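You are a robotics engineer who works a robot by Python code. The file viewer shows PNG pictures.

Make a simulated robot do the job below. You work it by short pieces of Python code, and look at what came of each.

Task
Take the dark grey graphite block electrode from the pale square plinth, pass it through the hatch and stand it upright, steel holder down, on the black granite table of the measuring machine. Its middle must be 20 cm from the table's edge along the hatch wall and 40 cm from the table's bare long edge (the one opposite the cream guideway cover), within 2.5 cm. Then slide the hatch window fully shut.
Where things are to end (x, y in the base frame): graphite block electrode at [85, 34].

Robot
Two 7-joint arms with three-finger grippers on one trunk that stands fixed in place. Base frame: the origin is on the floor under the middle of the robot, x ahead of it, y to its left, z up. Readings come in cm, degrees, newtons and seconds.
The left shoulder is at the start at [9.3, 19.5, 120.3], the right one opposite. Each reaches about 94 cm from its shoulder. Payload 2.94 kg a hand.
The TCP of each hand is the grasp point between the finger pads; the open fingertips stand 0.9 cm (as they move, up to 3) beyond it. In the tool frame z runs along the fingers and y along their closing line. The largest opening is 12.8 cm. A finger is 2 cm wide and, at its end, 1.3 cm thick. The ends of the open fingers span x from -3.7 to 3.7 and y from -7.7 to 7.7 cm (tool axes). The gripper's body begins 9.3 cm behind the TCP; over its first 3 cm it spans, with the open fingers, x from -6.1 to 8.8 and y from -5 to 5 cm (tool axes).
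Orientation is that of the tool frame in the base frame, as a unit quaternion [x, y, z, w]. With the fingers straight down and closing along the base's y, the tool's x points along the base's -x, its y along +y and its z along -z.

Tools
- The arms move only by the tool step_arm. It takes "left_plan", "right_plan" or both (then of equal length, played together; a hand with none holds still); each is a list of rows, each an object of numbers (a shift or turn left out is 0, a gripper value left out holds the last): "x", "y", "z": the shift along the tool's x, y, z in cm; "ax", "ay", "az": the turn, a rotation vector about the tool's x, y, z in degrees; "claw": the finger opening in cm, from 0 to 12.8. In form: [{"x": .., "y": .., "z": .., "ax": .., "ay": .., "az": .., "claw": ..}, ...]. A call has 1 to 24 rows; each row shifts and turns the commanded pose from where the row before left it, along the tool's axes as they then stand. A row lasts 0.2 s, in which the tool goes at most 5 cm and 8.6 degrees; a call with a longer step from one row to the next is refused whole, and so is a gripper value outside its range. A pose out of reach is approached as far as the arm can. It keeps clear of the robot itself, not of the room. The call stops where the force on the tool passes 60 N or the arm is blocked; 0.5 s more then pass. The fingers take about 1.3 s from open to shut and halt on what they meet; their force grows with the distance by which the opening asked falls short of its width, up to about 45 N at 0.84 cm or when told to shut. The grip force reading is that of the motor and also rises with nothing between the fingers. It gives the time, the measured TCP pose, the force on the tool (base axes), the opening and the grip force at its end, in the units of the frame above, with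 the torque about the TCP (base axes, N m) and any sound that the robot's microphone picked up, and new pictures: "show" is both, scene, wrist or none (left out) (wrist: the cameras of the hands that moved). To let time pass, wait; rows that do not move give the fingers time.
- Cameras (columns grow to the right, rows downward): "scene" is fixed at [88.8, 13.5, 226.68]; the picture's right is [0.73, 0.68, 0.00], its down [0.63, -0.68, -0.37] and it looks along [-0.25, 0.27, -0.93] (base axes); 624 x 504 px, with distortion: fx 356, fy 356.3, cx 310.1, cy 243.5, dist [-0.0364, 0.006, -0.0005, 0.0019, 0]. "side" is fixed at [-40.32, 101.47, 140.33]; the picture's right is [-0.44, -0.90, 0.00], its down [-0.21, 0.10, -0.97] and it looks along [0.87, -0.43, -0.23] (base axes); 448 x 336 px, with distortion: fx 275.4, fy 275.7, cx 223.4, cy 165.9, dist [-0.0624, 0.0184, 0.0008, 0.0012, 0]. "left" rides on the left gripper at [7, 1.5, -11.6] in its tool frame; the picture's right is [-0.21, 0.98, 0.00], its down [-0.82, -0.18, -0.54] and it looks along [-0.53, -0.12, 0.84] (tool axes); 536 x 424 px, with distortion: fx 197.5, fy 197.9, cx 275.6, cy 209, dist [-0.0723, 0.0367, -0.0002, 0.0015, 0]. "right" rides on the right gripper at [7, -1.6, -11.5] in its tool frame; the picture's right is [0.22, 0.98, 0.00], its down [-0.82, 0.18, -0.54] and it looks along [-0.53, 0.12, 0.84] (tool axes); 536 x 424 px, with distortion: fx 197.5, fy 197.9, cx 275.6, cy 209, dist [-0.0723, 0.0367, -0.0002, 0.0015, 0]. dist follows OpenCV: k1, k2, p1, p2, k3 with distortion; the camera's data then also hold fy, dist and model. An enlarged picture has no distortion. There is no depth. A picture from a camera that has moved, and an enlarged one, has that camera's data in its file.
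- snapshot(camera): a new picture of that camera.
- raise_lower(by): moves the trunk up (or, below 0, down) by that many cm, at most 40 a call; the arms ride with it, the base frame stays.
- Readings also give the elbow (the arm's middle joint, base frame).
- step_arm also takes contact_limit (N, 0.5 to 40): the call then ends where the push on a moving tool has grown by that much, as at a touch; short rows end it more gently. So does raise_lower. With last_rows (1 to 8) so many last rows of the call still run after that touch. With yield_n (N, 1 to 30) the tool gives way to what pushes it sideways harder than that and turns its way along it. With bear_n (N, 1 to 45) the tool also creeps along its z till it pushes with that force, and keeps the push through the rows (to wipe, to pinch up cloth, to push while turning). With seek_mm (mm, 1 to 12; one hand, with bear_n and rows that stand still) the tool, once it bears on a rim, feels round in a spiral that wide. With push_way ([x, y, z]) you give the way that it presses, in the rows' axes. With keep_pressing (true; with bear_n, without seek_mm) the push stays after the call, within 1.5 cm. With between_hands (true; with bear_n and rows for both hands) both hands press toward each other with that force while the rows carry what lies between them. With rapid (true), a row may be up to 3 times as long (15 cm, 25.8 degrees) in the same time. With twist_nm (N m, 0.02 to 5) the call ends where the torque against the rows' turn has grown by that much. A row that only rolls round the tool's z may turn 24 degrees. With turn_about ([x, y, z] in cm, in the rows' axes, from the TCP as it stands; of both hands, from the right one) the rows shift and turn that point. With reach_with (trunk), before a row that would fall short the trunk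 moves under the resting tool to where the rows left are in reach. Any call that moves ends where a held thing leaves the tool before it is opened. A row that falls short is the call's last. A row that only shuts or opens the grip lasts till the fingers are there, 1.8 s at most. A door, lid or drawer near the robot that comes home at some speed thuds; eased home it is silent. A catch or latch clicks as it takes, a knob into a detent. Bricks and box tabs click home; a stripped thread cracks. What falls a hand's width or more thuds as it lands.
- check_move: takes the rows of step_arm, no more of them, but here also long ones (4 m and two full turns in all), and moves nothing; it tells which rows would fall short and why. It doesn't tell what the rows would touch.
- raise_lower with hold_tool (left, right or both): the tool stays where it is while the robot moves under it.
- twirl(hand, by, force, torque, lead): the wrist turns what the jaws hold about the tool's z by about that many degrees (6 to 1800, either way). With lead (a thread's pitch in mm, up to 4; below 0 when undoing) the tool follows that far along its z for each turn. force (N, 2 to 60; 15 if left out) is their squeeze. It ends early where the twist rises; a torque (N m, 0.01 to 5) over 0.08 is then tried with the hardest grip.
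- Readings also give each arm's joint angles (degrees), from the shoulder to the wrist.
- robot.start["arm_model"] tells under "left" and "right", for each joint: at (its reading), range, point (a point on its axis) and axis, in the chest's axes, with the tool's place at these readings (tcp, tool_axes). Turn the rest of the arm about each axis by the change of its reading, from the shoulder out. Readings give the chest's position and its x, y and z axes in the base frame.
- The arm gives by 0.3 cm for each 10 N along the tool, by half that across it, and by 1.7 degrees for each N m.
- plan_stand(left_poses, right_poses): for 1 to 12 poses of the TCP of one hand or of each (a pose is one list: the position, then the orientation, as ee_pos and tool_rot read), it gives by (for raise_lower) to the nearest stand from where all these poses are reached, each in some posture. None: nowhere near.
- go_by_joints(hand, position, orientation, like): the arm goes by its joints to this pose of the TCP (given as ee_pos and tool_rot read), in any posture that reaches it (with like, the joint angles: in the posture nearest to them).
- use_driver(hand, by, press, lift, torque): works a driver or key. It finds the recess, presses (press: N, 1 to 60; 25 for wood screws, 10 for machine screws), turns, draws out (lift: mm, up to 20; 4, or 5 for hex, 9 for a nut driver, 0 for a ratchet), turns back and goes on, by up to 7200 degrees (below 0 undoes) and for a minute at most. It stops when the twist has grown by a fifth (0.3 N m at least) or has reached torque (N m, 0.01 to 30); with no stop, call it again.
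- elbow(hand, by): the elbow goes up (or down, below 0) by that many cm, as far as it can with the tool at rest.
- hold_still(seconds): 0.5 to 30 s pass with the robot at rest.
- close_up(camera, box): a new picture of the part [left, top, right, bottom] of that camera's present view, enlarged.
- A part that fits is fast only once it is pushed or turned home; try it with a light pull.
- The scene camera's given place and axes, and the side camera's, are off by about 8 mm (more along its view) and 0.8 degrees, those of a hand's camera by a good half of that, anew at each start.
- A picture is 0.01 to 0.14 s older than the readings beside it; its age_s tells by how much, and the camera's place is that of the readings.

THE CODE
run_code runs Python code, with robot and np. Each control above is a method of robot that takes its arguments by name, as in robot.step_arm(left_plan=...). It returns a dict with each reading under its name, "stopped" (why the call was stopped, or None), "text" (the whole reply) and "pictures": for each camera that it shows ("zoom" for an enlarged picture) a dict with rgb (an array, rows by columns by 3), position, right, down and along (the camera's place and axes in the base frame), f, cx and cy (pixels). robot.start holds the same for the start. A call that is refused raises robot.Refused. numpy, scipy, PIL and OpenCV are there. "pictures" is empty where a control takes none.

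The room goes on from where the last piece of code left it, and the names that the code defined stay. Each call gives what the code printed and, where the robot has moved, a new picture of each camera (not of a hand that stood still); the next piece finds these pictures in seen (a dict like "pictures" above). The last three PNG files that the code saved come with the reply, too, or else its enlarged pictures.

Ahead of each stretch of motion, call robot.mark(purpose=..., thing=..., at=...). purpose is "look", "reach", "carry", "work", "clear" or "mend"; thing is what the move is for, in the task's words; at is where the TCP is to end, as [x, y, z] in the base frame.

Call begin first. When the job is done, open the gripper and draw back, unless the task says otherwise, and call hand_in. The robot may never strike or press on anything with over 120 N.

Request:
begin()

```text
The code runs in /workdir/runs/start0.
t: 0.0
left_ee_pos: [38.58, 55.27, 128.99]
left_tool_rot: [0.001, 1.0, 0.0, 0.001]
left_contact_force: [-1.1, 0.7, -0.3]
left_ft_torque: [0.0, 0.01, 0.05]
left_width: 12.79
left_finger_force: 0.0
left_joint angles: [65.5, 131.5, -28.2, 83.2, 123.3, -107.2, -5.9]
left_elbow: [7.58, 49.35, 141.53]
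right_ee_pos: [41.24, 1.52, 135.6]
right_tool_rot: [0.0, 1.0, 0.0, 0.0]
right_contact_force: [0.4, -1.3, 0.6]
right_ft_torque: [0.01, -0.01, -0.02]
right_width: 12.79
right_finger_force: 0.1
right_joint angles: [146.5, 51.4, -59.5, 94.2, -52.2, 115.2, -90.5]
right_elbow: [38.82, -28.16, 143.35]
trunk travel left (down, up): [-41.9, 12.8]
chest position: [5.18, 0.01, 121.01]
chest axes: [[0.8881, 0.0003, -0.4597], [-0.0004, 1.0, 0.0], [0.4597, 0.0002, 0.8881]]
at 0 s; pictures: scene, right, left, side
```

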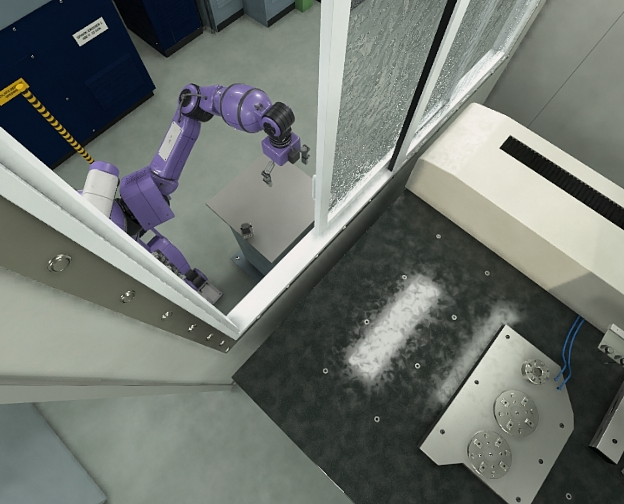

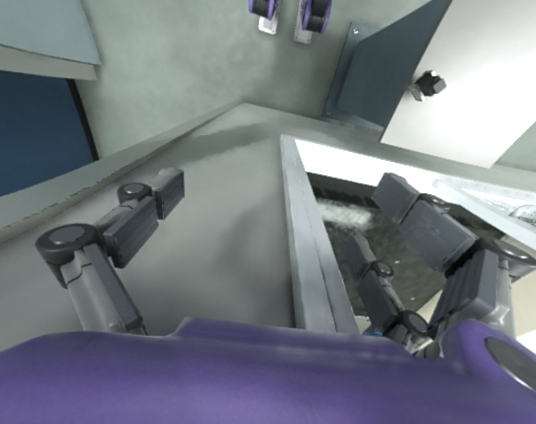

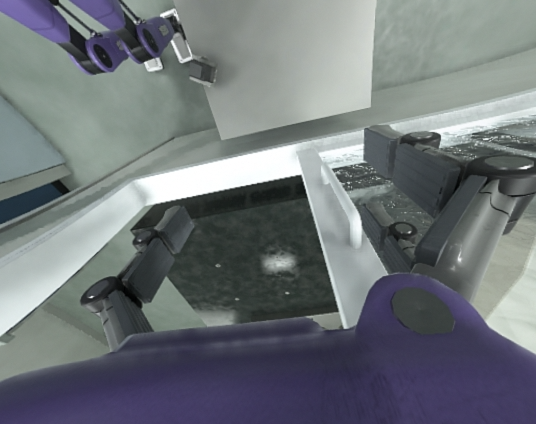

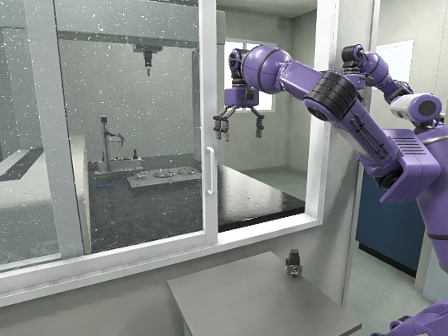

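```python
import numpy as np, cv2, json
from PIL import Image
print(robot.start.keys())
print(robot.start['arm_model'])
for k,v in robot.start['pictures'].items():
    print(k,{a:b for a,b in v.items() if a!='rgb'})
z1=robot.close_up(camera='scene',box=[215,200,285,256])
z2=robot.close_up(camera='side',box=[265,240,325,285])
z3=robot.close_up(camera='left',box=[160,30,250,101])
print(z1['text']); print({a:b for a,b in z1['pictures']['zoom'].items() if a!='rgb'}, z1['pictures']['zoom']['rgb'].shape)
```

```text
dict_keys(['stopped', 'text', 't', 'left_ee_pos', 'left_tool_rot', 'left_contact_force', 'left_ft_torque', 'left_width', 'left_finger_force', 'left_joint angles', 'left_elbow', 'right_ee_pos', 'right_tool_rot', 'right_contact_force', 'right_ft_torque', 'right_width', 'right_finger_force', 'right_joint angles', 'right_elbow', 'trunk travel left (down, up)', 'chest position', 'chest axes', 'pictures', 'arm_model'])
{'left': {'at': [65.51, 131.49, -28.24, 83.24, 123.31, -107.17, -5.91], 'range': [[-66.0, 170.0], [-23.0, 147.0], [-147.0, 147.0], [2.0, 144.0], [-164.0, 164.0], [-115.0, 115.0], [-172.0, 172.0]], 'point': [[2.0, 12.56, 0.0], [3.96, 19.48, 1.21], [-0.13, 28.44, 5.93], [-7.3, 49.35, 18.98], [-1.12, 52.95, 27.6], [15.06, 55.2, 43.57], [17.59, 55.2, 38.69]], 'axis': [[0.0, -0.9553, -0.2955], [0.4145, -0.2689, 0.8694], [0.3745, -0.8203, -0.4323], [0.5346, 0.5719, -0.6222], [-0.7083, -0.0984, -0.6991], [0.0917, -0.9947, 0.0471], [-0.4597, -0.0003, 0.8881]], 'slides': [False, False, False, False, False, False, False], 'tcp': [26.0, 55.21, 22.44], 'tool_axes': [[-0.8881, -0.0001, -0.4597], [-0.0002, 1.0, 0.0003], [0.4597, 0.0003, -0.8881]]}, 'right': {'at': [146.52, 51.37, -59.48, 94.19, -52.15, 115.16, -90.46], 'range': [[-66.0, 170.0], [-23.0, 147.0], [-147.0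, 147.0], [2.0, 144.0], [-164.0, 164.0], [-115.0, 115.0], [-172.0, 172.0]], 'point': [[2.0, -12.56, 0.0], [3.19, -18.69, 3.78], [8.17, -22.32, 12.79], [19.31, -28.04, 35.2], [18.66, -19.15, 41.97], [14.33, 1.52, 50.69], [16.86, 1.52, 45.8]], 'axis': [[0.0, -0.9553, 0.2955], [0.8341, -0.163, -0.527], [0.4563, -0.3328, 0.8252], [-0.8759, -0.3313, 0.3507], [-0.1896, 0.9048, 0.3813], [-0.8878, 0.0079, -0.4602], [0.4603, 0.0006, -0.8878]], 'slides': [False, False, False, False, False, False, False], 'tcp': [25.28, 1.54, 29.56], 'tool_axes': [[-0.8878, -0.0001, -0.4603], [-0.0004, 1.0, 0.0005], [0.4603, 0.0006, -0.8878]]}}
scene {'position': array([ 88.8 ,  13.5 , 226.68]), 'right': array([0.732 , 0.6814, 0.    ]), 'down': array([ 0.6338, -0.6808, -0.3672]), 'along': array([-0.2502,  0.2688, -0.9301]), 'f': 356.0, 'cx': 310.1, 'cy': 243.5, 'fy': 356.3, 'dist': array([-0.0364,  0.006 , -0.0005,  0.0019,  0.    ]), 'model': 'radial', 'age_s': 0.114}
right {'position': array([ 34.12,   0.17, 147.18]), 'right': array([-2.151e-01,  9.766e-01,  1.000e-04]), 'down': array([0.8222, 0.1811, 0.5397]), 'along': array([ 0.527 ,  0.1162, -0.8419]), 'f': 197.5, 'cx': 275.6, 'cy': 209.0, 'fy': 197.9, 'dist': array([-0.0723,  0.0367, -0.0002,  0.0015,  0.    ]), 'model': 'radial', 'age_s': 0.039}
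left {'position': array([ 31.54,  56.7 , 140.53]), 'right': array([ 2.122e-01,  9.772e-01, -3.000e-04]), 'down': array([ 0.8224, -0.1784,  0.5403]), 'along': array([ 0.5279, -0.1149, -0.8415]), 'f': 197.5, 'cx': 275.6, 'cy': 209.0, 'fy': 197.9, 'dist': array([-0.0723,  0.0367, -0.0002,  0.0015,  0.    ]), 'model': 'radial', 'age_s': 0.025}
side {'position': array([-40.32, 101.47, 140.33]), 'right': array([-0.4437, -0.8962,  0.    ]), 'down': array([-0.2084,  0.1032, -0.9726]), 'along': array([ 0.8716, -0.4315, -0.2325]), 'f': 275.4, 'cx': 223.4, 'cy': 165.9, 'fy': 275.7, 'dist': array([-0.0624,  0.0184,  0.0008,  0.0012,  0.    ]), 'model': 'radial', 'age_s': 0.117}
8.86 times; it has an f, cx and cy of its own
{'position': array([ 88.8 ,  13.5 , 226.68]), 'right': array([0.732 , 0.6814, 0.    ]), 'down': array([ 0.6338, -0.6808, -0.3672]), 'along': array([-0.2502,  0.2688, -0.9301]), 'f': 3153.2, 'cx': 846.3, 'cy': 388.9, 'age_s': 0.114} (503, 624, 3)
at 0 s; pictures: 002_zoom.png, 003_zoom.png, 004_zoom.png
```

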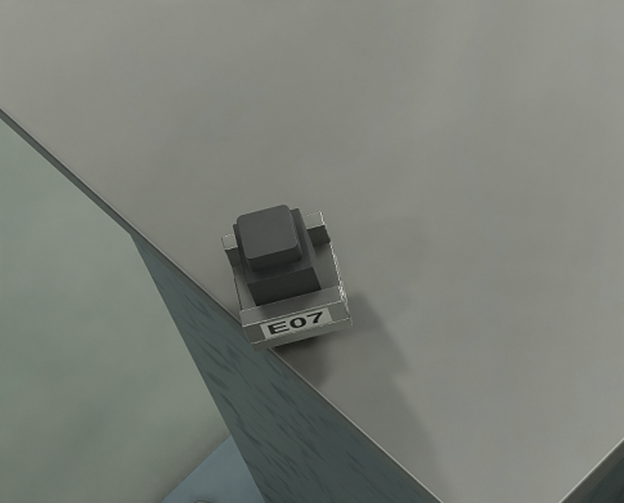

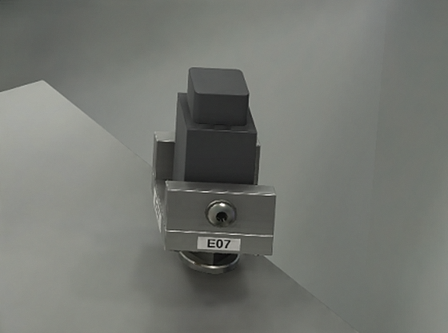

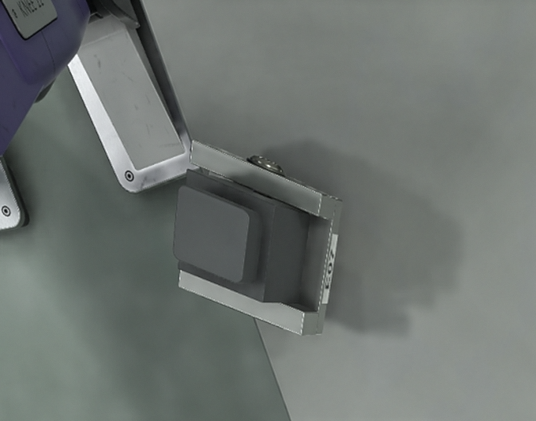

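```python
from scipy.spatial.transform import Rotation as R
P0=robot.start['pictures']
def ray(c,u,v):
    if 'dist' in c and c.get('dist') is not None:
        K=np.array([[c['f'],0,c['cx']],[0,c.get('fy',c['f']),c['cy']],[0,0,1.]])
        xy=cv2.undistortPointsIter(np.array([[[u,v]]],float),K,np.array(c['dist'],float),None,None,(3,100,1e-9))[0,0]
    else:
        xy=[(u-c['cx'])/c['f'],(v-c['cy'])/c.get('fy',c['f'])]
    d=xy[0]*np.array(c['right'])+xy[1]*np.array(c['down'])+np.array(c['along'])
    return np.array(c['position'],float),d/np.linalg.norm(d)
def proj(c,p):
    q=np.array(p,float)-c['position']
    X=np.array([q@c['right'],q@c['down'],q@c['along']])
    x,y=X[0]/X[2],X[1]/X[2]
    if 'dist' in c:
        k1,k2,p1,p2,k3=c['dist']; r2=x*x+y*y
        s=1+k1*r2+k2*r2*r2
        x,y=x*s+2*p1*x*y+p2*(r2+2*x*x), y*s+p1*(r2+2*y*y)+2*p2*x*y
    return np.array([c['f']*x+c['cx'],c.get('fy',c['f'])*y+c['cy']])
def tri(obs):
    A=np.zeros((3,3));b=np.zeros(3);rs=[]
    for c,u,v in obs:
        o,d=ray(c,u,v);M=np.eye(3)-np.outer(d,d);A+=M;b+=M@o;rs.append((o,M))
    p=np.linalg.solve(A,b)
    return p.round(2),[round(float(np.linalg.norm(M@(p-o))),2) for o,M in rs]
def hit(c,u,v,ax,val):
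    o,d=ray(c,u,v);return (o+d*(val-o[ax])/d[ax]).round(2)
Z1,Z2,Z3=[z['pictures']['zoom'] for z in (z1,z2,z3)]
Z4=robot.close_up(camera='right',box=[395,55,465,110])['pictures']['zoom']
Z5=robot.close_up(camera='side',box=[160,120,360,270])['pictures']['zoom']
Z6=robot.close_up(camera='scene',box=[190,140,430,370])['pictures']['zoom']
print(tri([(Z1,267,232),(Z2,218,81),(Z3,211,234)]))
```

```text
(array([25.59, 40.43, 89.04]), [0.37, 0.53, 0.75])
at 0 s; pictures: 005_zoom.png, 006_zoom.png, 007_zoom.png
```

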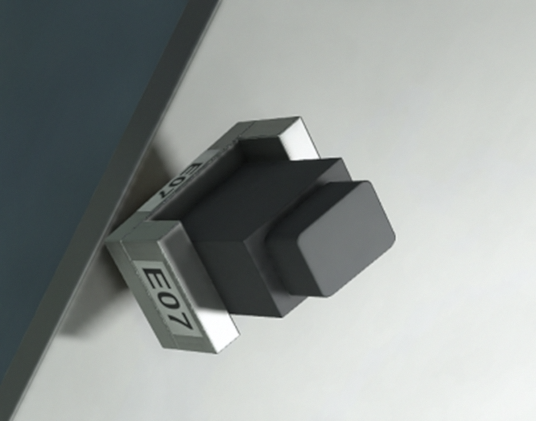

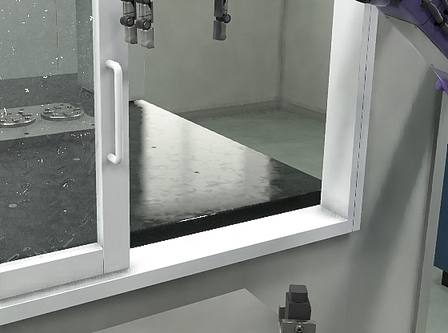

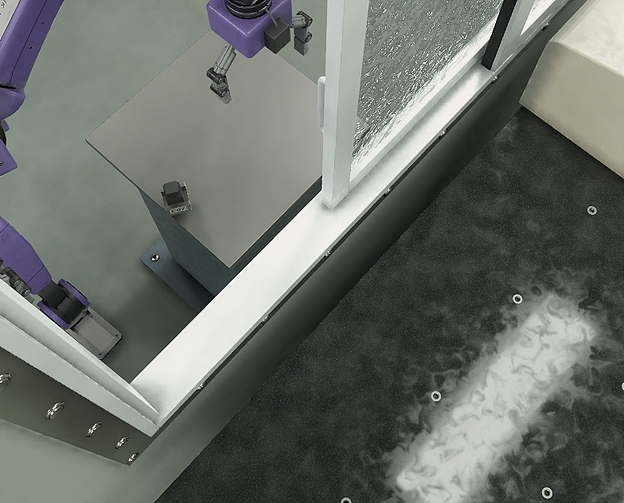

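```python
Z7=robot.close_up(camera='left',box=[100,110,400,347])['pictures']['zoom']
Z8=robot.close_up(camera='right',box=[260,110,536,328])['pictures']['zoom']
Z9=robot.close_up(camera='scene',box=[200,280,400,441])['pictures']['zoom']
print(tri([(Z1,267,232),(Z2,218,81),(Z3,211,234),(Z4,346,238)]))
```

```text
(array([25.45, 40.59, 89.3 ]), [0.65, 0.52, 0.65, 0.45])
at 0 s; pictures: 008_zoom.png, 009_zoom.png, 010_zoom.png
```

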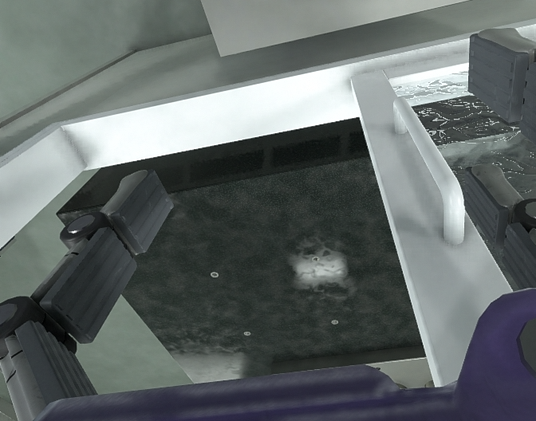

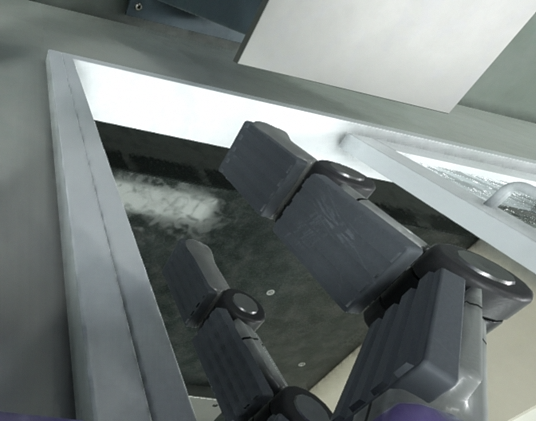

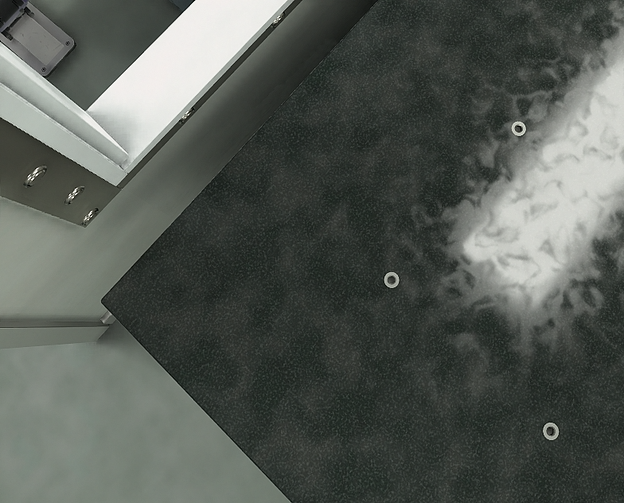

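```python
S,SD,L0,R0=P0['scene'],P0['side'],P0['left'],P0['right']
print('hole a',tri([(Z9,391,280),(Z7,214,274)]))
print('hole b',tri([(Z9,551,431),(Z7,247,333)]))
print('hole c',tri([(Z9,519,128),(Z7,315,259)]))
print('hole d',tri([(S,417,366),(Z7,335,322)]))
print('corner',tri([(Z9,101,301),(Z7,57,213)]))
print('plinth c1',tri([(Z6,228,267),(Z7,219,55),(Z8,238,63),(Z5,245,289)]))
print('plinth c2',tri([(L0,371,107),(Z8,450,112),(SD,167,280)]))
print('plinth c3',tri([(Z6,85,139),(SD,362,324)]))
print('sill inner near corner',tri([(Z6,131,386),(Z7,62,126),(Z8,74,60),(Z5,349,219)]))
print('sill inner far corner',tri([(Z7,86,169),(Z5,321,205)]))
print('handle top',tri([(Z7,454,238),(Z5,110,63)]))
print('handle bot',tri([(Z7,400,130),(Z5,111,159)]))
print('sash bottom corner',tri([(Z7,353,78),(Z5,130,270),(Z6,324,205)]))
Z10=robot.close_up(camera='side',box=[170,135,260,202])['pictures']['zoom']
Z11=robot.close_up(camera='scene',box=[285,165,365,245])['pictures']['zoom']
Z12=robot.close_up(camera='left',box=[270,130,430,257])['pictures']['zoom']
```

```text
hole a (array([89.51, 19.98, 84.43]), [0.78, 0.78])
hole b (array([114.36,  20.21,  84.39]), [0.94, 0.94])
hole c (array([89.41, 44.88, 84.63]), [0.68, 0.68])
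hole d (array([114.15,  45.01,  84.56]), [0.61, 0.61])
corner (array([64.97, -5.81, 84.12]), [0.82, 0.82])
plinth c1 (array([42.42, 38.12, 79.55]), [0.4, 0.89, 0.37, 0.59])
plinth c2 (array([42.18, 82.08, 79.89]), [0.43, 0.2, 0.37])
plinth c3 (array([-0.68, 37.58, 78.65]), [0.07, 0.07])
sill inner near corner (array([47.03,  8.73, 85.77]), [0.96, 0.89, 0.35, 0.1])
sill inner far corner (array([55.13,  8.35, 86.17]), [0.61, 0.61])
handle top (array([ 49.42,  62.75, 123.38]), [0.21, 0.21])
handle bot (array([ 49.08,  62.73, 106.84]), [0.37, 0.37])
sash bottom corner (array([49.21, 59.36, 85.08]), [0.21, 0.24, 0.15])
at 0 s; pictures: 011_zoom.png, 012_zoom.png, 013_zoom.png
```

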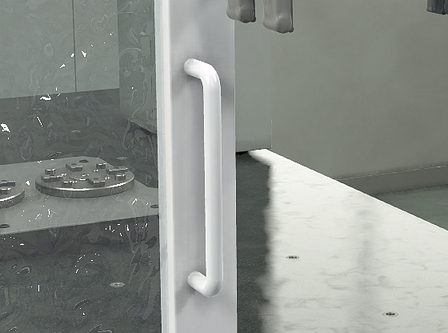

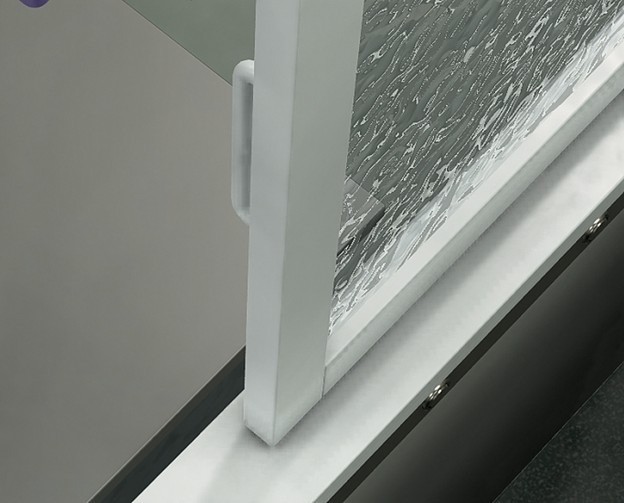

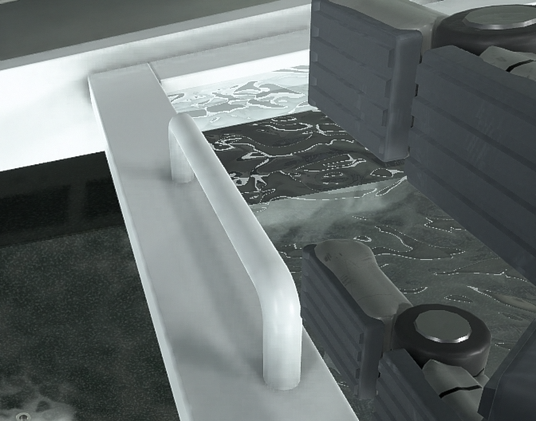

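```python
from scipy.optimize import least_squares
camname={}
for n,l in dict(scene=[S,Z1,Z6,Z9,Z11],side=[SD,Z2,Z5,Z10],left=[L0,Z3,Z7,Z12],right=[R0,Z4,Z8]).items():
    for c in l: camname[id(c)]=n
obs={
'ha':[(Z9,391.5,280),(Z7,214,274)],
'hb':[(Z9,551,431),(Z7,247,333)],
'hc':[(Z9,519,128.5),(Z7,315,259),(Z8,270,292)],
'hd':[(S,417,366),(Z7,335,322),(Z8,301,364)],
'tc':[(Z9,101,301),(Z7,57,213)],
'p1':[(Z6,228,267),(Z7,219,55),(Z8,238,63),(Z2,43,80)],
'p2':[(L0,371,107),(Z8,450,112),(SD,167,280)],
'p3':[(Z6,85,139),(SD,362,324)],
's1':[(Z7,62,126),(Z8,74,60),(Z5,349,219)],
'ht':[(Z12,282,380),(Z10,191,67)],
'hbo':[(Z12,182,177),(Z10,194,279)],
'sash':[(Z12,89,74),(Z5,130,268),(Z11,243,424)],
'etop':[(Z1,267,232),(Z2,218,81),(Z3,211,234),(Z4,346,238)],
}
for k in ['hc','hd']: print(k,tri(obs[k]))
for nm,c in [('Z1',Z1),('Z2',Z2),('Z3',Z3),('Z4',Z4)]:
    print(nm,[ (proj(c,np.array([25.45,40.59,89.3])+d)-proj(c,[25.45,40.59,89.3])).round(1) for d in np.eye(3)])
def up(c,box,s,name,g=1.0):
    im=Image.fromarray(c['rgb']).crop(box); im=im.resize((im.width*s,im.height*s),Image.BICUBIC)
    a=(255*(np.asarray(im)/255.)**g).astype(np.uint8); Image.fromarray(a).save(name)
up(Z1,(200,180,400,380),4,'a.png',.7);up(Z2,(120,50,320,300),4,'b.png',.7);up(Z3,(150,120,370,350),4,'c.png',.7)
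```

```text
hc (array([82.28, 48.1 , 95.49]), [8.88, 3.62, 8.89])
hd (array([ 96.9 ,  50.22, 102.78]), [16.65, 6.23, 16.22])
Z1 [array([14.4, 13. ]), array([ 15.2, -13.9]), array([-3.6, -8.8])]
Z2 [array([-13.8,  -9.8]), array([-16.2,   4.9]), array([  1.3, -18.6])]
Z3 [array([11.2, 31.3]), array([24.7, -6.9]), array([-9.3, -1.6])]
Z4 [array([-19.5,  34.1]), array([26.1,  7.6]), array([21.6,  0.1])]
at 0 s; pictures: a.png, b.png, c.png
```

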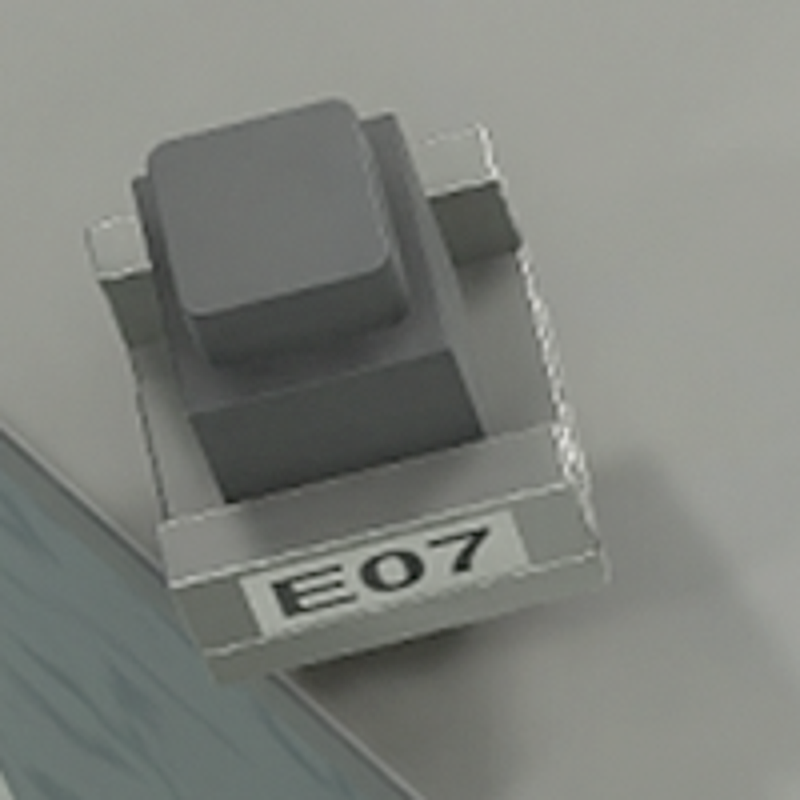

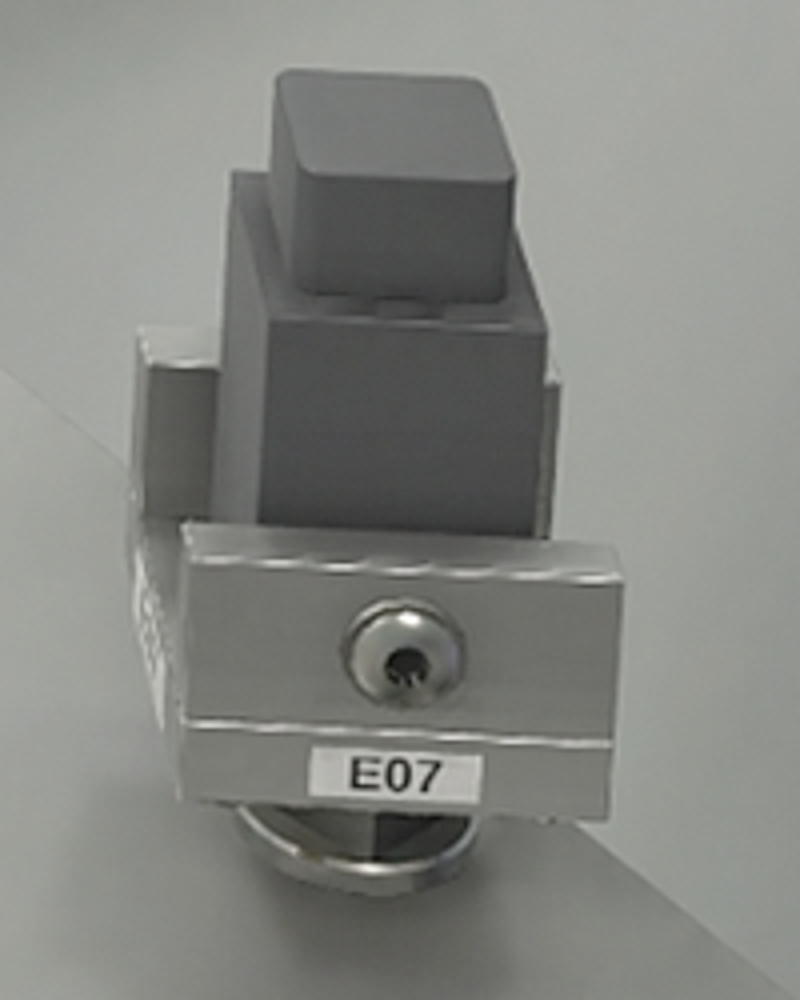

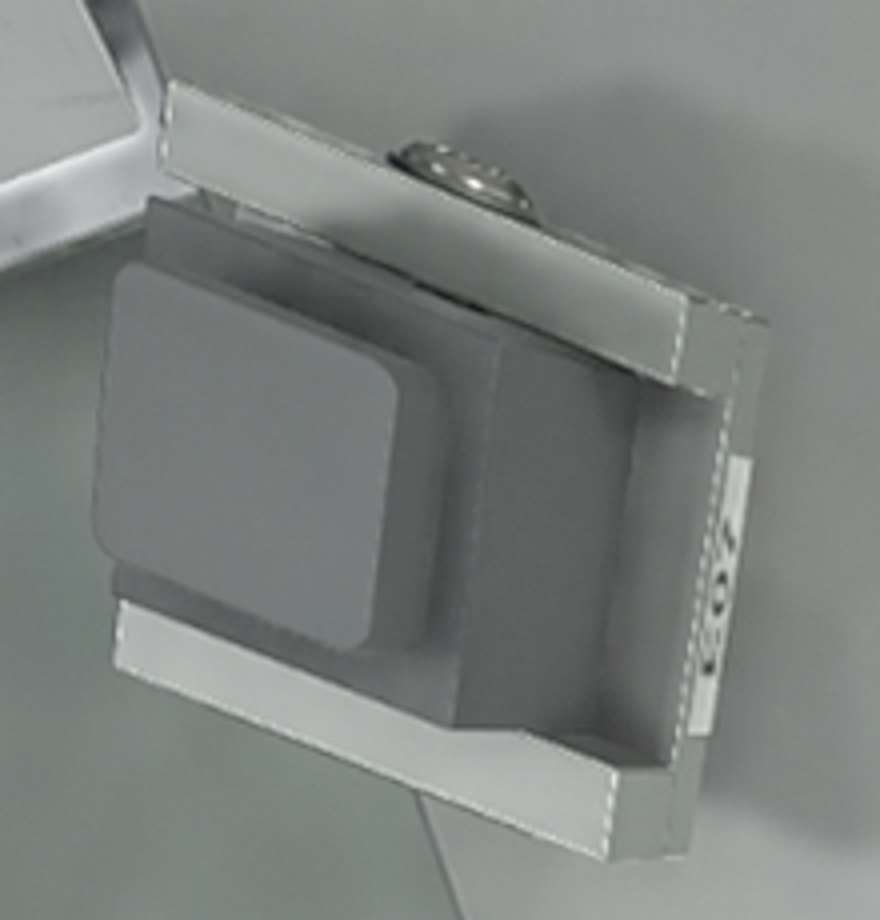

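```python
obs['hc']=obs['hc'][:2];obs['hd']=obs['hd'][:2]
obs['he']=[(S,404,277),]; obs.pop('he')
def cr(o,X,Y,s=4): return (o[0]+(X+.5)/s-.5,o[1]+(Y+.5)/s-.5)
eo=[]
for lv,su,sv,X,Y in [('s',-1,-1,133,180),('s',-1,1,393,113),('s',1,-1,190,415),('s',1,1,451,349),('c',-1,-1,85,229),('c',-1,1,484,125),('c',1,-1,168,585),('c',1,1,572,481),('b',1,-1,218,686),('b',1,1,610,581),('t',0,0,269,207)]: eo.append((Z1,lv,su,sv,*cr((200,180),X,Y)))
for lv,su,sv,X,Y in [('s',1,1,231,171),('s',-1,1,269,320),('s',-1,-1,548,331),('c',-1,1,188,560),('c',-1,-1,624,580),('c',1,1,138,327),('b',-1,1,181,799),('b',-1,-1,609,821),('t',0,0,395,125)]: eo.append((Z2,lv,su,sv,*cr((120,50),X,Y)))
for lv,su,sv,X,Y in [('s',-1,-1,149,198),('s',-1,1,503,331),('s',1,1,455,727),('s',1,-1,110,590),('c',-1,-1,170,80),('c',-1,1,686,294),('c',1,1,607,862),('c',1,-1,114,666),('b',-1,1,769,322),('b',1,1,688,857),('t',0,0,245,457)]: eo.append((Z3,lv,su,sv,*cr((150,120),X,Y)))
for lv,su,sv,X,Y in [('s',-1,-1,341,158),('s',1,-1,243,239),('s',1,1,282,317),('c',-1,-1,301,117),('c',1,-1,158,240),('c',1,1,218,353),('b',1,-1,106,241),('t',0,0,346,238)]: eo.append((Z4,lv,su,sv,X,Y))
obs.pop('etop',None)
cn=['scene','side','left','right']
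def adj(c,d):
    r=R.from_rotvec(np.radians(d[3:6])); e=dict(c)
    e['position']=np.array(c['position'])+d[:3]
    for k in('right','down','along'): e[k]=r.apply(np.array(c[k]))
    return e
keys=list(obs)
x0=np.concatenate([np.zeros(24),[25.45,40.6,-30,1.6,1.6,2.5,2.5,89.3,87.8,84,81.5]]+[tri(obs[k])[0] for k in keys])
def ept(e,lv,su,sv):
    a=np.radians(e[2]);U=np.array([np.cos(a),np.sin(a),0]);V=np.array([-np.sin(a),np.cos(a),0])
    hu,hv=(e[3],e[4]) if lv=='s' else (e[5],e[6])
    return np.array([e[0],e[1],e[7+'tscb'.index(lv)]])+su*hu*U+sv*hv*V
def res(x):
    D={n:x[6*i:6*i+6] for i,n in enumerate(cn)};e=x[24:35];r=[]
    for n in cn:
        s=1 if n in('scene','side') else .55
        r+=list(D[n][:3]/(.6*s))+list(D[n][3:]/(.5*s))
    for c,lv,su,sv,u,v in eo:
        r+=list((proj(adj(c,D[camname[id(c)]]),ept(e,lv,su,sv))-[u,v])/1.5)
    pts={k:x[35+3*i:38+3*i] for i,k in enumerate(keys)}
    for k in keys:
        for c,u,v in obs[k]:
            r+=list((proj(adj(c,D[camname[id(c)]]),pts[k])-[u,v])/(0.8 if k in('ha','hb','hc','hd') else 1.5 if c['f']<1000 else 3))
    for k in('hb','hc','hd','tc'): r.append((pts[k][2]-pts['ha'][2])/.1)
    for k in('p2','p3'): r.append((pts[k][2]-pts['p1'][2])/.1)
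    r+=list((pts['ht']-pts['hbo'])[:2]/.1)
    return np.array(r)
sol=least_squares(res,x0,loss='soft_l1')
x=sol.x;np.set_printoptions(suppress=True,precision=2,linewidth=150)
D={n:x[6*i:6*i+6] for i,n in enumerate(cn)};E=x[24:35]
print(D);print(E);print(np.sqrt((sol.fun**2).mean()),abs(sol.fun).max())
cov=np.linalg.inv(sol.jac.T@sol.jac);print(np.sqrt(np.diag(cov))[24:35])
for i,k in enumerate(keys):print(k,x[35+3*i:38+3*i])
A=lambda c:adj(c,D[camname[id(c)]])
for X,Y in[(235,815),(482,830),(360,894)]: print(hit(A(Z2),*cr((120,50),X,Y),2,79.6))
```

```text
{'scene': array([-0.12, -0.29,  0.3 , -0.07,  0.39, -0.75]), 'side': array([ 0.05, -0.81,  0.06, -0.01, -0.18, -0.07]), 'left': array([-0.  ,  0.27, -0.1 , -0.01, -0.25,  0.17]), 'right': array([ 0.03,  0.02, -0.  , -0.01,  0.03, -0.06])}
[ 25.28  40.63 -31.72   1.62   1.63   2.5    2.51  89.88  88.22  85.54  82.34]
0.4125444096617049 1.4980063462402693
[0.28 0.33 0.31 0.02 0.02 0.02 0.02 0.45 0.46 0.48 0.5 ]
ha [88.99 20.15 84.99]
hb [113.74  20.2   84.98]
hc [89.03 44.93 85.01]
hd [113.69  44.94  84.99]
tc [64.4  -5.32 84.99]
p1 [42.22 38.08 80.34]
p2 [42.12 81.65 80.35]
p3 [-1.2  38.13 80.33]
s1 [46.62  8.92 86.5 ]
ht [ 48.5   62.6  124.16]
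hbo [ 48.48  62.59 107.97]
sash [48.27 59.22 86.67]
[26.9  41.02 79.6 ]
[25.29 38.46 79.6 ]
[24.97 40.67 79.6 ]
at 0 s; pictures: none, as the robot has not moved
```

```python
G1=robot.close_up(camera='side',box=[195,75,290,146])['pictures']['zoom']
G2=robot.close_up(camera='scene',box=[245,122,330,191])['pictures']['zoom']
G3=robot.close_up(camera='left',box=[330,110,536,300])['pictures']['zoom']
camname[id(G1)]='side';camname[id(G2)]='scene';camname[id(G3)]='left'
```

```text
at 0 s; pictures: 014_zoom.png, 015_zoom.png, 016_zoom.png
```

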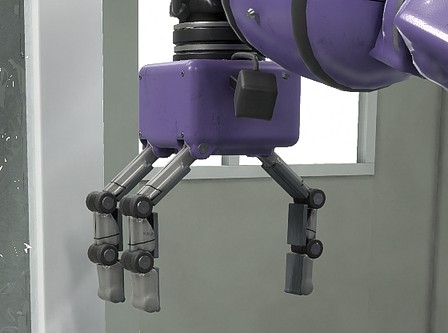

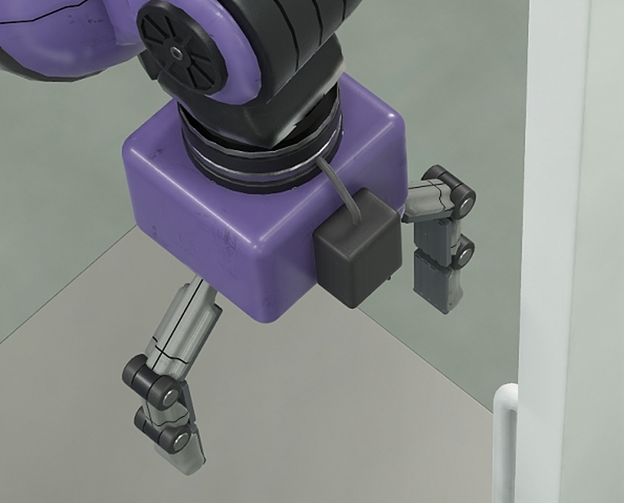

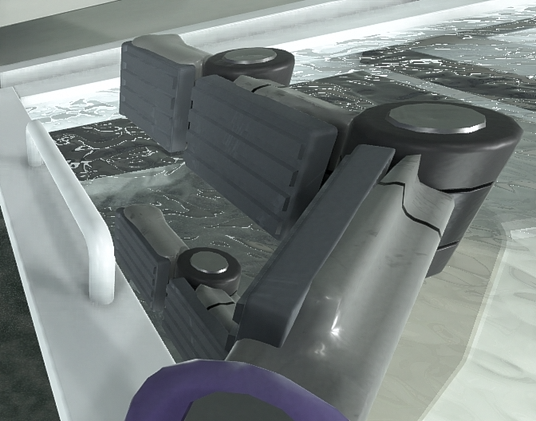

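```python
def ori(yaw,pitch,roll=0):
    a,p=np.radians([yaw,pitch]);z=np.array([np.cos(p)*np.cos(a),np.cos(p)*np.sin(a),-np.sin(p)]);y=np.array([-np.sin(a),np.cos(a),0])
    return R.from_matrix(np.c_[np.cross(y,z),y,z])*R.from_euler('z',roll,degrees=True)
st=robot.start
Rl=R.from_quat(st['left_tool_rot']);pl=np.array(st['left_ee_pos'])
tool=lambda p:Rl.inv().apply(np.array(p)-pl)
for n,(u,v) in dict(tipA=(121,43),tipB=(119,112),baseA=(190,67),baseB=(182,152),f2tipA=(118,208),f2baseA=(168,258),midA=(193,80),midB=(330,130),midC=(290,235)).items():
    print(n,tool(hit(A(G3),u,v,1,pl[1]+6.4)))
for n,(u,v) in dict(t1=(152,170),t2=(173,207),b1=(122,215),b2=(143,253)).items():
    print('thumb',n,tool(hit(A(Z7),u,v,1,pl[1]-6.4)))
for n,(u,v) in dict(piv=(203,150),k1=(143,207),k2=(145,262),tip=(158,311)).items():
    print('side f',n,tool(hit(A(G1),u,v,0,pl[0]-3.7)))
for n,(u,v) in dict(k1=(317,198),k2=(315,248),tip=(300,294)).items():
    print('side th',n,tool(hit(A(G1),u,v,0,pl[0]-1)))
def pose(p,r): return [float(a) for a in p]+[float(a) for a in r.as_quat()]
C=np.array([25.28,40.63,83.95]);T=np.array([85,34.2,88.6])
for pitch in (55,60,65,70):
    r=ori(58.3,pitch);r2=ori(12,pitch)
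    a=pose(C-r.apply([0,0,1.7]),r);b=pose(T-r2.apply([0,0,1.7]),r2)
    print(pitch,[robot.plan_stand(left_poses=q)['text'] for q in([a],[b],[a,b])])
```

```text
tipA [3.73 6.39 0.9 ]
tipB [1.76 6.4  0.9 ]
baseA [ 3.94  6.39 -2.68]
baseB [ 2.1   6.4  -2.75]
f2tipA [-1.55  6.4   0.72]
f2baseA [-0.98  6.4  -2.7 ]
midA [ 3.73  6.39 -2.84]
midB [ 3.96  6.39 -6.18]
midC [ 2.17  6.4  -6.06]
thumb t1 [ 1.21 -6.4   0.44]
thumb t2 [-0.79 -6.4   0.46]
thumb b1 [ 1.06 -6.4  -2.3 ]
thumb b2 [-0.62 -6.4  -2.49]
side f piv [ 3.69  3.   -9.72]
side f k1 [ 3.7   7.45 -6.13]
side f k2 [ 3.71  7.3  -2.54]
side f tip [3.71 6.32 0.77]
side th k1 [ 0.97 -8.01 -6.17]
side th k2 [ 0.98 -7.97 -2.57]
side th tip [ 0.99 -6.78  0.73]
55 ['by: 10.0', 'by: -20.0', 'by: None']
60 ['by: 10.0', 'by: -20.0', 'by: None']
65 ['by: 10.0', 'by: -10.0', 'by: None']
70 ['by: 10.0', 'by: None', 'by: None']
at 0 s; pictures: scene, side
```

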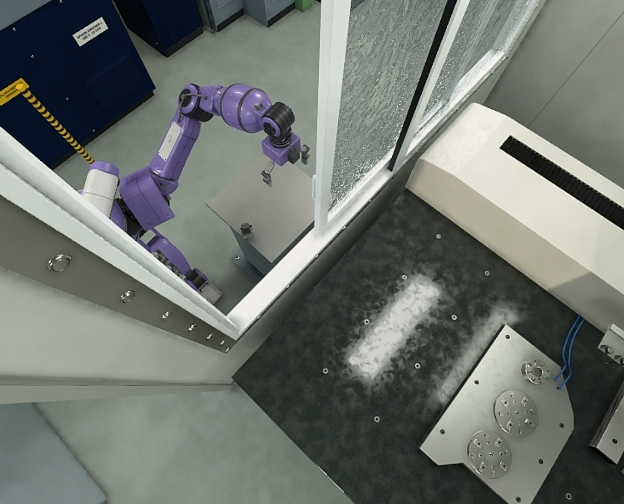

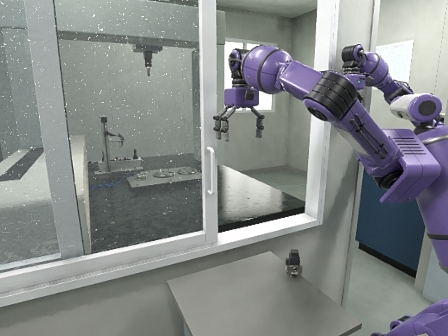

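```python
AM=robot.start['arm_model']
CH0=(np.array(st['chest position']),np.array(st['chest axes']).T)
def rotm(a,t):
    K=np.array([[0,-a[2],a[1]],[a[2],0,-a[0]],[-a[1],a[0],0]]);return np.eye(3)+np.sin(t)*K+(1-np.cos(t))*K@K
_m={h:(np.array(AM[h]['at']),np.array(AM[h]['point']),np.array([np.array(a)/np.linalg.norm(a) for a in AM[h]['axis']]),np.array(AM[h]['tcp']),R.from_matrix(np.array(AM[h]['tool_axes']).T).as_matrix(),np.array(AM[h]['range'])) for h in AM}
def fk(q,h='left',ch=CH0):
    at,pt,ax,tcp,ta,_=_m[h];Rm=ch[1].copy();t=ch[0].copy();pts=[];axs=[]
    for i in range(7):
        pts.append(Rm@pt[i]+t);axs.append(Rm@ax[i])
        Ri=rotm(ax[i],np.radians(q[i]-at[i]));t=t+Rm@(pt[i]-Ri@pt[i]);Rm=Rm@Ri
    return Rm@tcp+t,Rm@ta,np.array(pts),np.array(axs)
def ik(p,r,q0,h='left',ch=CH0,it=80):
    q=np.array(q0,float);rg=_m[h][5];Rt=r.as_matrix()
    for k in range(it):
        P,Rm,pts,axs=fk(q,h,ch)
        e=np.r_[(p-P)/30,R.from_matrix(Rt@Rm.T).as_rotvec()]
        if np.linalg.norm(e)<1e-4:break
        J=np.r_[np.cross(axs,P-pts).T/30,axs.T];w=np.ones(7)
        for _ in range(3):
            Jw=J*w;dq=np.degrees(Jw.T@np.linalg.solve(Jw@Jw.T+1e-3*np.eye(6),e))
            bad=((q<=rg[:,0]+1e-6)&(dq<0))|((q>=rg[:,1]-1e-6)&(dq>0))
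            if not bad.any():break
            w[bad]=0
        dq*=min(1,20/max(abs(dq).max(),1e-9));q=np.clip(q+dq,rg[:,0],rg[:,1])
    return q,np.linalg.norm(e)
q0=np.array(st['left_joint angles']);print(fk(q0)[0],fk(q0)[2])
for e in(2,30,60,144):
    q=q0.copy();q[3]=e;pts=fk(q)[2];print(e,np.linalg.norm(pts[5]-pts[1]))
rng=np.random.default_rng(0)
def sols(p,r,h='left',ch=CH0,n=25):
    rg=_m[h][5];out=[]
    for i in range(n):
        q,e=ik(p,r,rng.uniform(rg[:,0],rg[:,1]),h,ch,50)
        if e<2e-3:out.append(q)
    return out
for pitch in(45,55,60):
    r2=ori(12,pitch);p=T-r2.apply([0,0,1.7])
    print(pitch,np.linalg.norm(p-r2.apply([0,0,23.8])-fk(q0)[2][1]))
    for q in sols(p,r2)[:6]:print('  ',q.round(0),fk(q)[2][3].round(0))
```

```text
[ 38.56  55.24 129.02] [[  6.95  12.57 120.09]
 [  9.25  19.49 120.26]
 [  7.78  28.45 126.34]
 [  7.4   49.36 141.23]
 [ 16.84  52.96 146.05]
 [ 38.55  55.23 152.82]
 [ 38.55  55.23 147.32]]
2 70.10352013019536
30 69.23978246968701
60 63.763930785593736
144 27.70103952988562
45 60.692990152656265
   [  65.   35.   -1.   71. -164.   67. -159.] [35. 34. 98.]
   [125.  10. 141.  71. -54. -31. -76.] [ 46.  11. 123.]
   [  65.   35.   -1.   71. -164.   67. -159.] [35. 33. 98.]
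   [  74.   56.  -40.   71. -143.   55. -134.] [ 36.  42. 108.]
   [ 120.   60. -128.   72. -124.   24.  -91.] [ 41.  37. 127.]
   [ 72.  54. -34.  71.  35. -57.  43.] [ 35.  41. 106.]
55 63.46769496171095
   [127.  17. 147.  62.  91.  31. 130.] [ 46.  14. 125.]
   [  78.   52.  -34.   62. -136.   65. -147.] [ 38.  39. 108.]
   [ 125.   54. -141.   62.  108.  -22.   49.] [ 43.  33. 129.]
   [127.  17. 147.  62. -89. -31. -50.] [ 46.  14. 125.]
   [ 77.  50. -30.  62.  41. -66.  31.] [ 38.  38. 107.]
   [ 73.  36.  -1.  62.  20. -75.  17.] [ 38.  32. 102.]
60 65.13048691113691
   [ 88.  12.  53.  56. -26. -76. -15.] [ 42.  18. 104.]
   [ 123.   53. -137.   56.  -60.   29. -146.] [ 43.  33. 127.]
   [ 80.  21.  28.  56.  -5. -80.  -2.] [ 41.  24. 102.]
   [ 119.   56. -125.   56.  108.  -34.   38.] [ 43.  35. 126.]
   [ 91.  10.  60.  56. 148.  75. 162.] [ 43.  17. 105.]
   [ 80.  21.  28.  56.  -4. -80.  -1.] [ 41.  24. 102.]
at 0 s; pictures: none, as the robot has not moved
```

```python
def rows_from(p,r,poses,claws=None):
    out=[];p=np.array(p,float)
    for i,(p2,r2) in enumerate(poses):
        d=r.inv().apply(np.array(p2)-p);a=np.degrees((r.inv()*r2).as_rotvec())
        row=dict(zip(('x','y','z','ax','ay','az'),[float(v) for v in np.r_[d,a]]))
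        if claws is not None and claws[i] is not None: row['claw']=float(claws[i])
        out.append(row);p=np.array(p2,float);r=r2
    return out
for pitch in(45,55,60):
    r2=ori(12,pitch);p=T-r2.apply([0,0,1.7])
    print(pitch,robot.check_move(left_plan=rows_from(pl,Rl,[([45,40,105],r2),(p,r2)]))['text'])
    print(robot.plan_stand(left_poses=[pose(p,r2)])['text'])
for pitch in(55,60,65):
    r=ori(58.3,pitch);p=C-r.apply([0,0,1.7])
    print(pitch,robot.check_move(left_plan=rows_from(pl,Rl,[(p+[0,0,10],r),(p,r)]))['text'])
```

```text
45 left hand would fall short: row 1 (row 1: joint 2, 4 at its end (1 is at the shoulder); short by 2.4 cm and 4.0 degrees; another posture of the arm reaches the last pose; with reach_with the robot looks for a place from which the rows are in reach)
by: -20.0
55 every row is in reach
by: -20.0
60 every row is in reach
by: -20.0
55 left hand would fall short: row 1, 2 (row 1: the arm would meet the robot's body; short by 25.0 cm and 43.0 degrees; the last pose is in reach with the trunk moved by 10.0 cm; with reach_with the robot looks for a place from which the rows are in reach)
60 left hand would fall short: row 1, 2 (row 1: the arm would meet the robot's body; short by 23.9 cm and 40.0 degrees; the last pose is in reach with the trunk moved by 5.0 cm; with reach_with the robot looks for a place from which the rows are in reach)
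65 left hand would fall short: row 1, 2 (row 1: the arm would meet the robot's body; short by 22.4 cm and 36.0 degrees; the last pose is in reach with the trunk moved by 5.0 cm; with reach_with the robot looks for a place from which the rows are in reach)
at 0 s; pictures: scene, side
```

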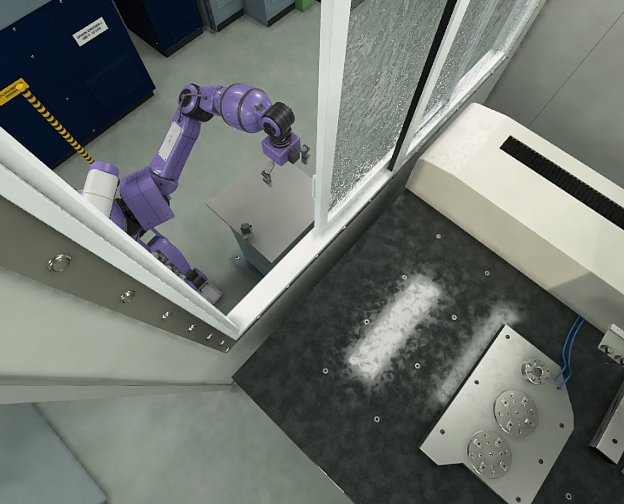

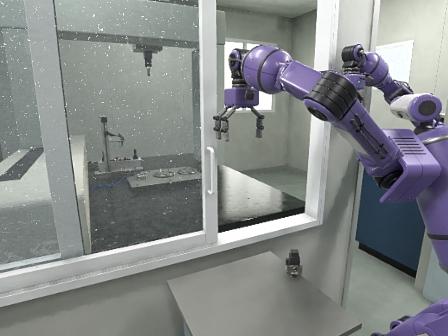

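```python
H1=robot.close_up(camera='side',box=[300,25,420,115])['pictures']['zoom']
H2=robot.close_up(camera='right',box=[230,120,400,340])['pictures']['zoom']
H3=robot.close_up(camera='side',box=[290,190,350,235])['pictures']['zoom']
camname[id(H1)]='side';camname[id(H2)]='right';camname[id(H3)]='side'
print('frame outer bottom',tri([(A(Z8),47,50),(A(Z5),360,230)]))
for n,(u,v) in dict(a=(255,262),b=(125,150),c=(403,118),d=(343,72)).items():
    print(n,tool(hit(A(G2),u,v,2,129+15.5)))
```

```text
frame outer bottom (array([46.82,  4.61, 83.14]), [0.07, 0.07])
a [ -4.22  -4.77 -15.5 ]
b [  3.16  -4.44 -15.52]
c [ -3.84   3.94 -15.5 ]
d [ -0.57   3.97 -15.51]
at 0 s; pictures: 040_zoom.png, 041_zoom.png, 042_zoom.png
```

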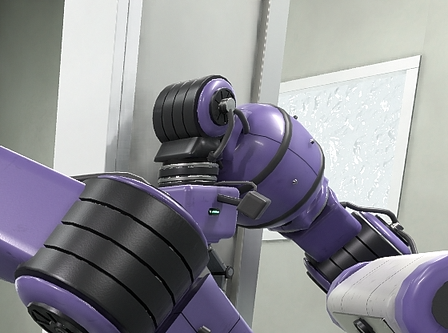

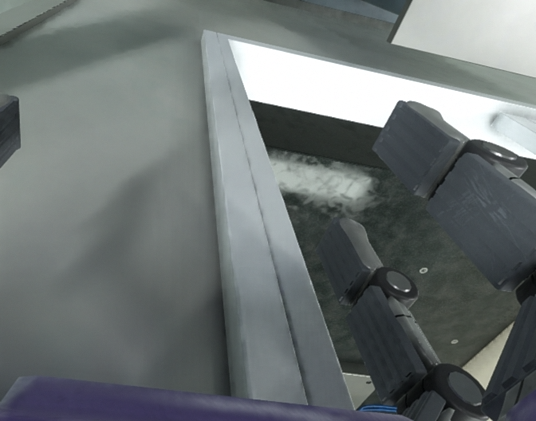

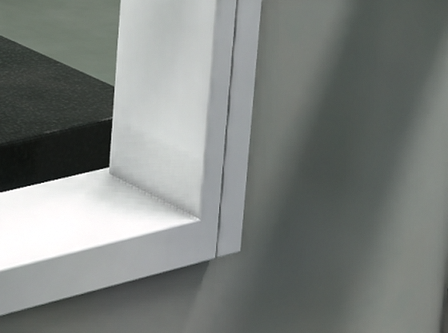

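```python
def vline(obs):
    Am=[];b=[]
    for c,u,v in obs:
        o,d=ray(c,u,v);n=np.array([-d[1],d[0]]);n/=np.linalg.norm(n);Am.append(n);b.append(n@o[:2])
    p=np.linalg.lstsq(np.array(Am),np.array(b),rcond=None)[0];return p,np.array(Am)@p-b
print('bar',vline([(A(Z12),198,152),(A(Z12),266,268),(A(Z10),212,105),(A(Z10),214,265),(A(Z11),241,90),(A(Z11),240,195)]))
print('bar w',hit(A(Z10),203.5,150,0,45.2),hit(A(Z10),221,150,0,45.2))
print('sash edge',vline([(A(Z12),90,90),(A(Z12),171,415),(A(Z11),256,5),(A(Z11),243,420)]))
print('stile other edge',hit(A(Z12),150,64,0,48.5),hit(A(Z12),357,418,0,48.5))
print('jamb',hit(A(H3),200,219,0,46.8),hit(A(H3),110,174,2,86.5),hit(A(H2),228,40,0,46.8),hit(A(H2),352,400,0,46.8))
Hb=np.array([45.2,62.6,114.])
def hp(y,yaw,z=114,d=2.0,pitch=0): 
    r=ori(yaw,pitch);return (np.array([Hb[0],y,z])-r.apply([0,0,d]),r)
for yaw in(-31.7,-121.7):
    r=ori(yaw,60);g=C-r.apply([0,0,1.7]);r2=ori(0,60);p=T-r2.apply([0,0,1.7])
    ps=[(g+[0,0,12],r),(g,r),(g+[3,0,10],r),([55,36,97],ori(yaw/4,60)),(p+[0,0,4],r2),(p,r2),(p+[-6,0,10],r2),([45,40,108],ori(-25,40)),([39,55,113],ori(-45,10)),([40,67,114],ori(-50,0)),hp(62.6,-50),hp(45,-55),hp(28,-60),hp(12,-65)]
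    print(yaw,robot.check_move(left_plan=rows_from(pl,Rl,ps))['text'])
```

```text
bar (array([44.77, 62.58]), array([ 0.02,  0.02, -0.06, -0.04, -0.03, -0.05]))
bar w [ 45.2   63.15 118.63] [ 45.2   61.8  118.49]
sash edge (array([48.71, 58.83]), array([-0.21,  0.21,  0.2 , -0.2 ]))
stile other edge [48.5  64.41 86.75] [ 48.5   64.21 126.26]
jamb [46.8   8.45 86.25] [54.48  8.95 86.5 ] [46.8   8.82 86.31] [ 46.8    8.9  140.47]
-31.7 left hand would fall short: row 1, 2, 3, 4, 5 (row 1: the arm would meet the robot's body; short by 23.5 cm and 28.0 degrees; another posture of the arm reaches the last pose; with reach_with the robot looks for a place from which the rows are in reach)
-121.7 left hand would fall short: row 8, 9, 10, 11, 12, 13, 14 (row 8: the arm would meet the robot's body; short by 2.1 cm and 2.0 degrees; another posture of the arm reaches the last pose; with reach_with the robot looks for a place from which the rows are in reach)
at 0 s; pictures: scene, side
```

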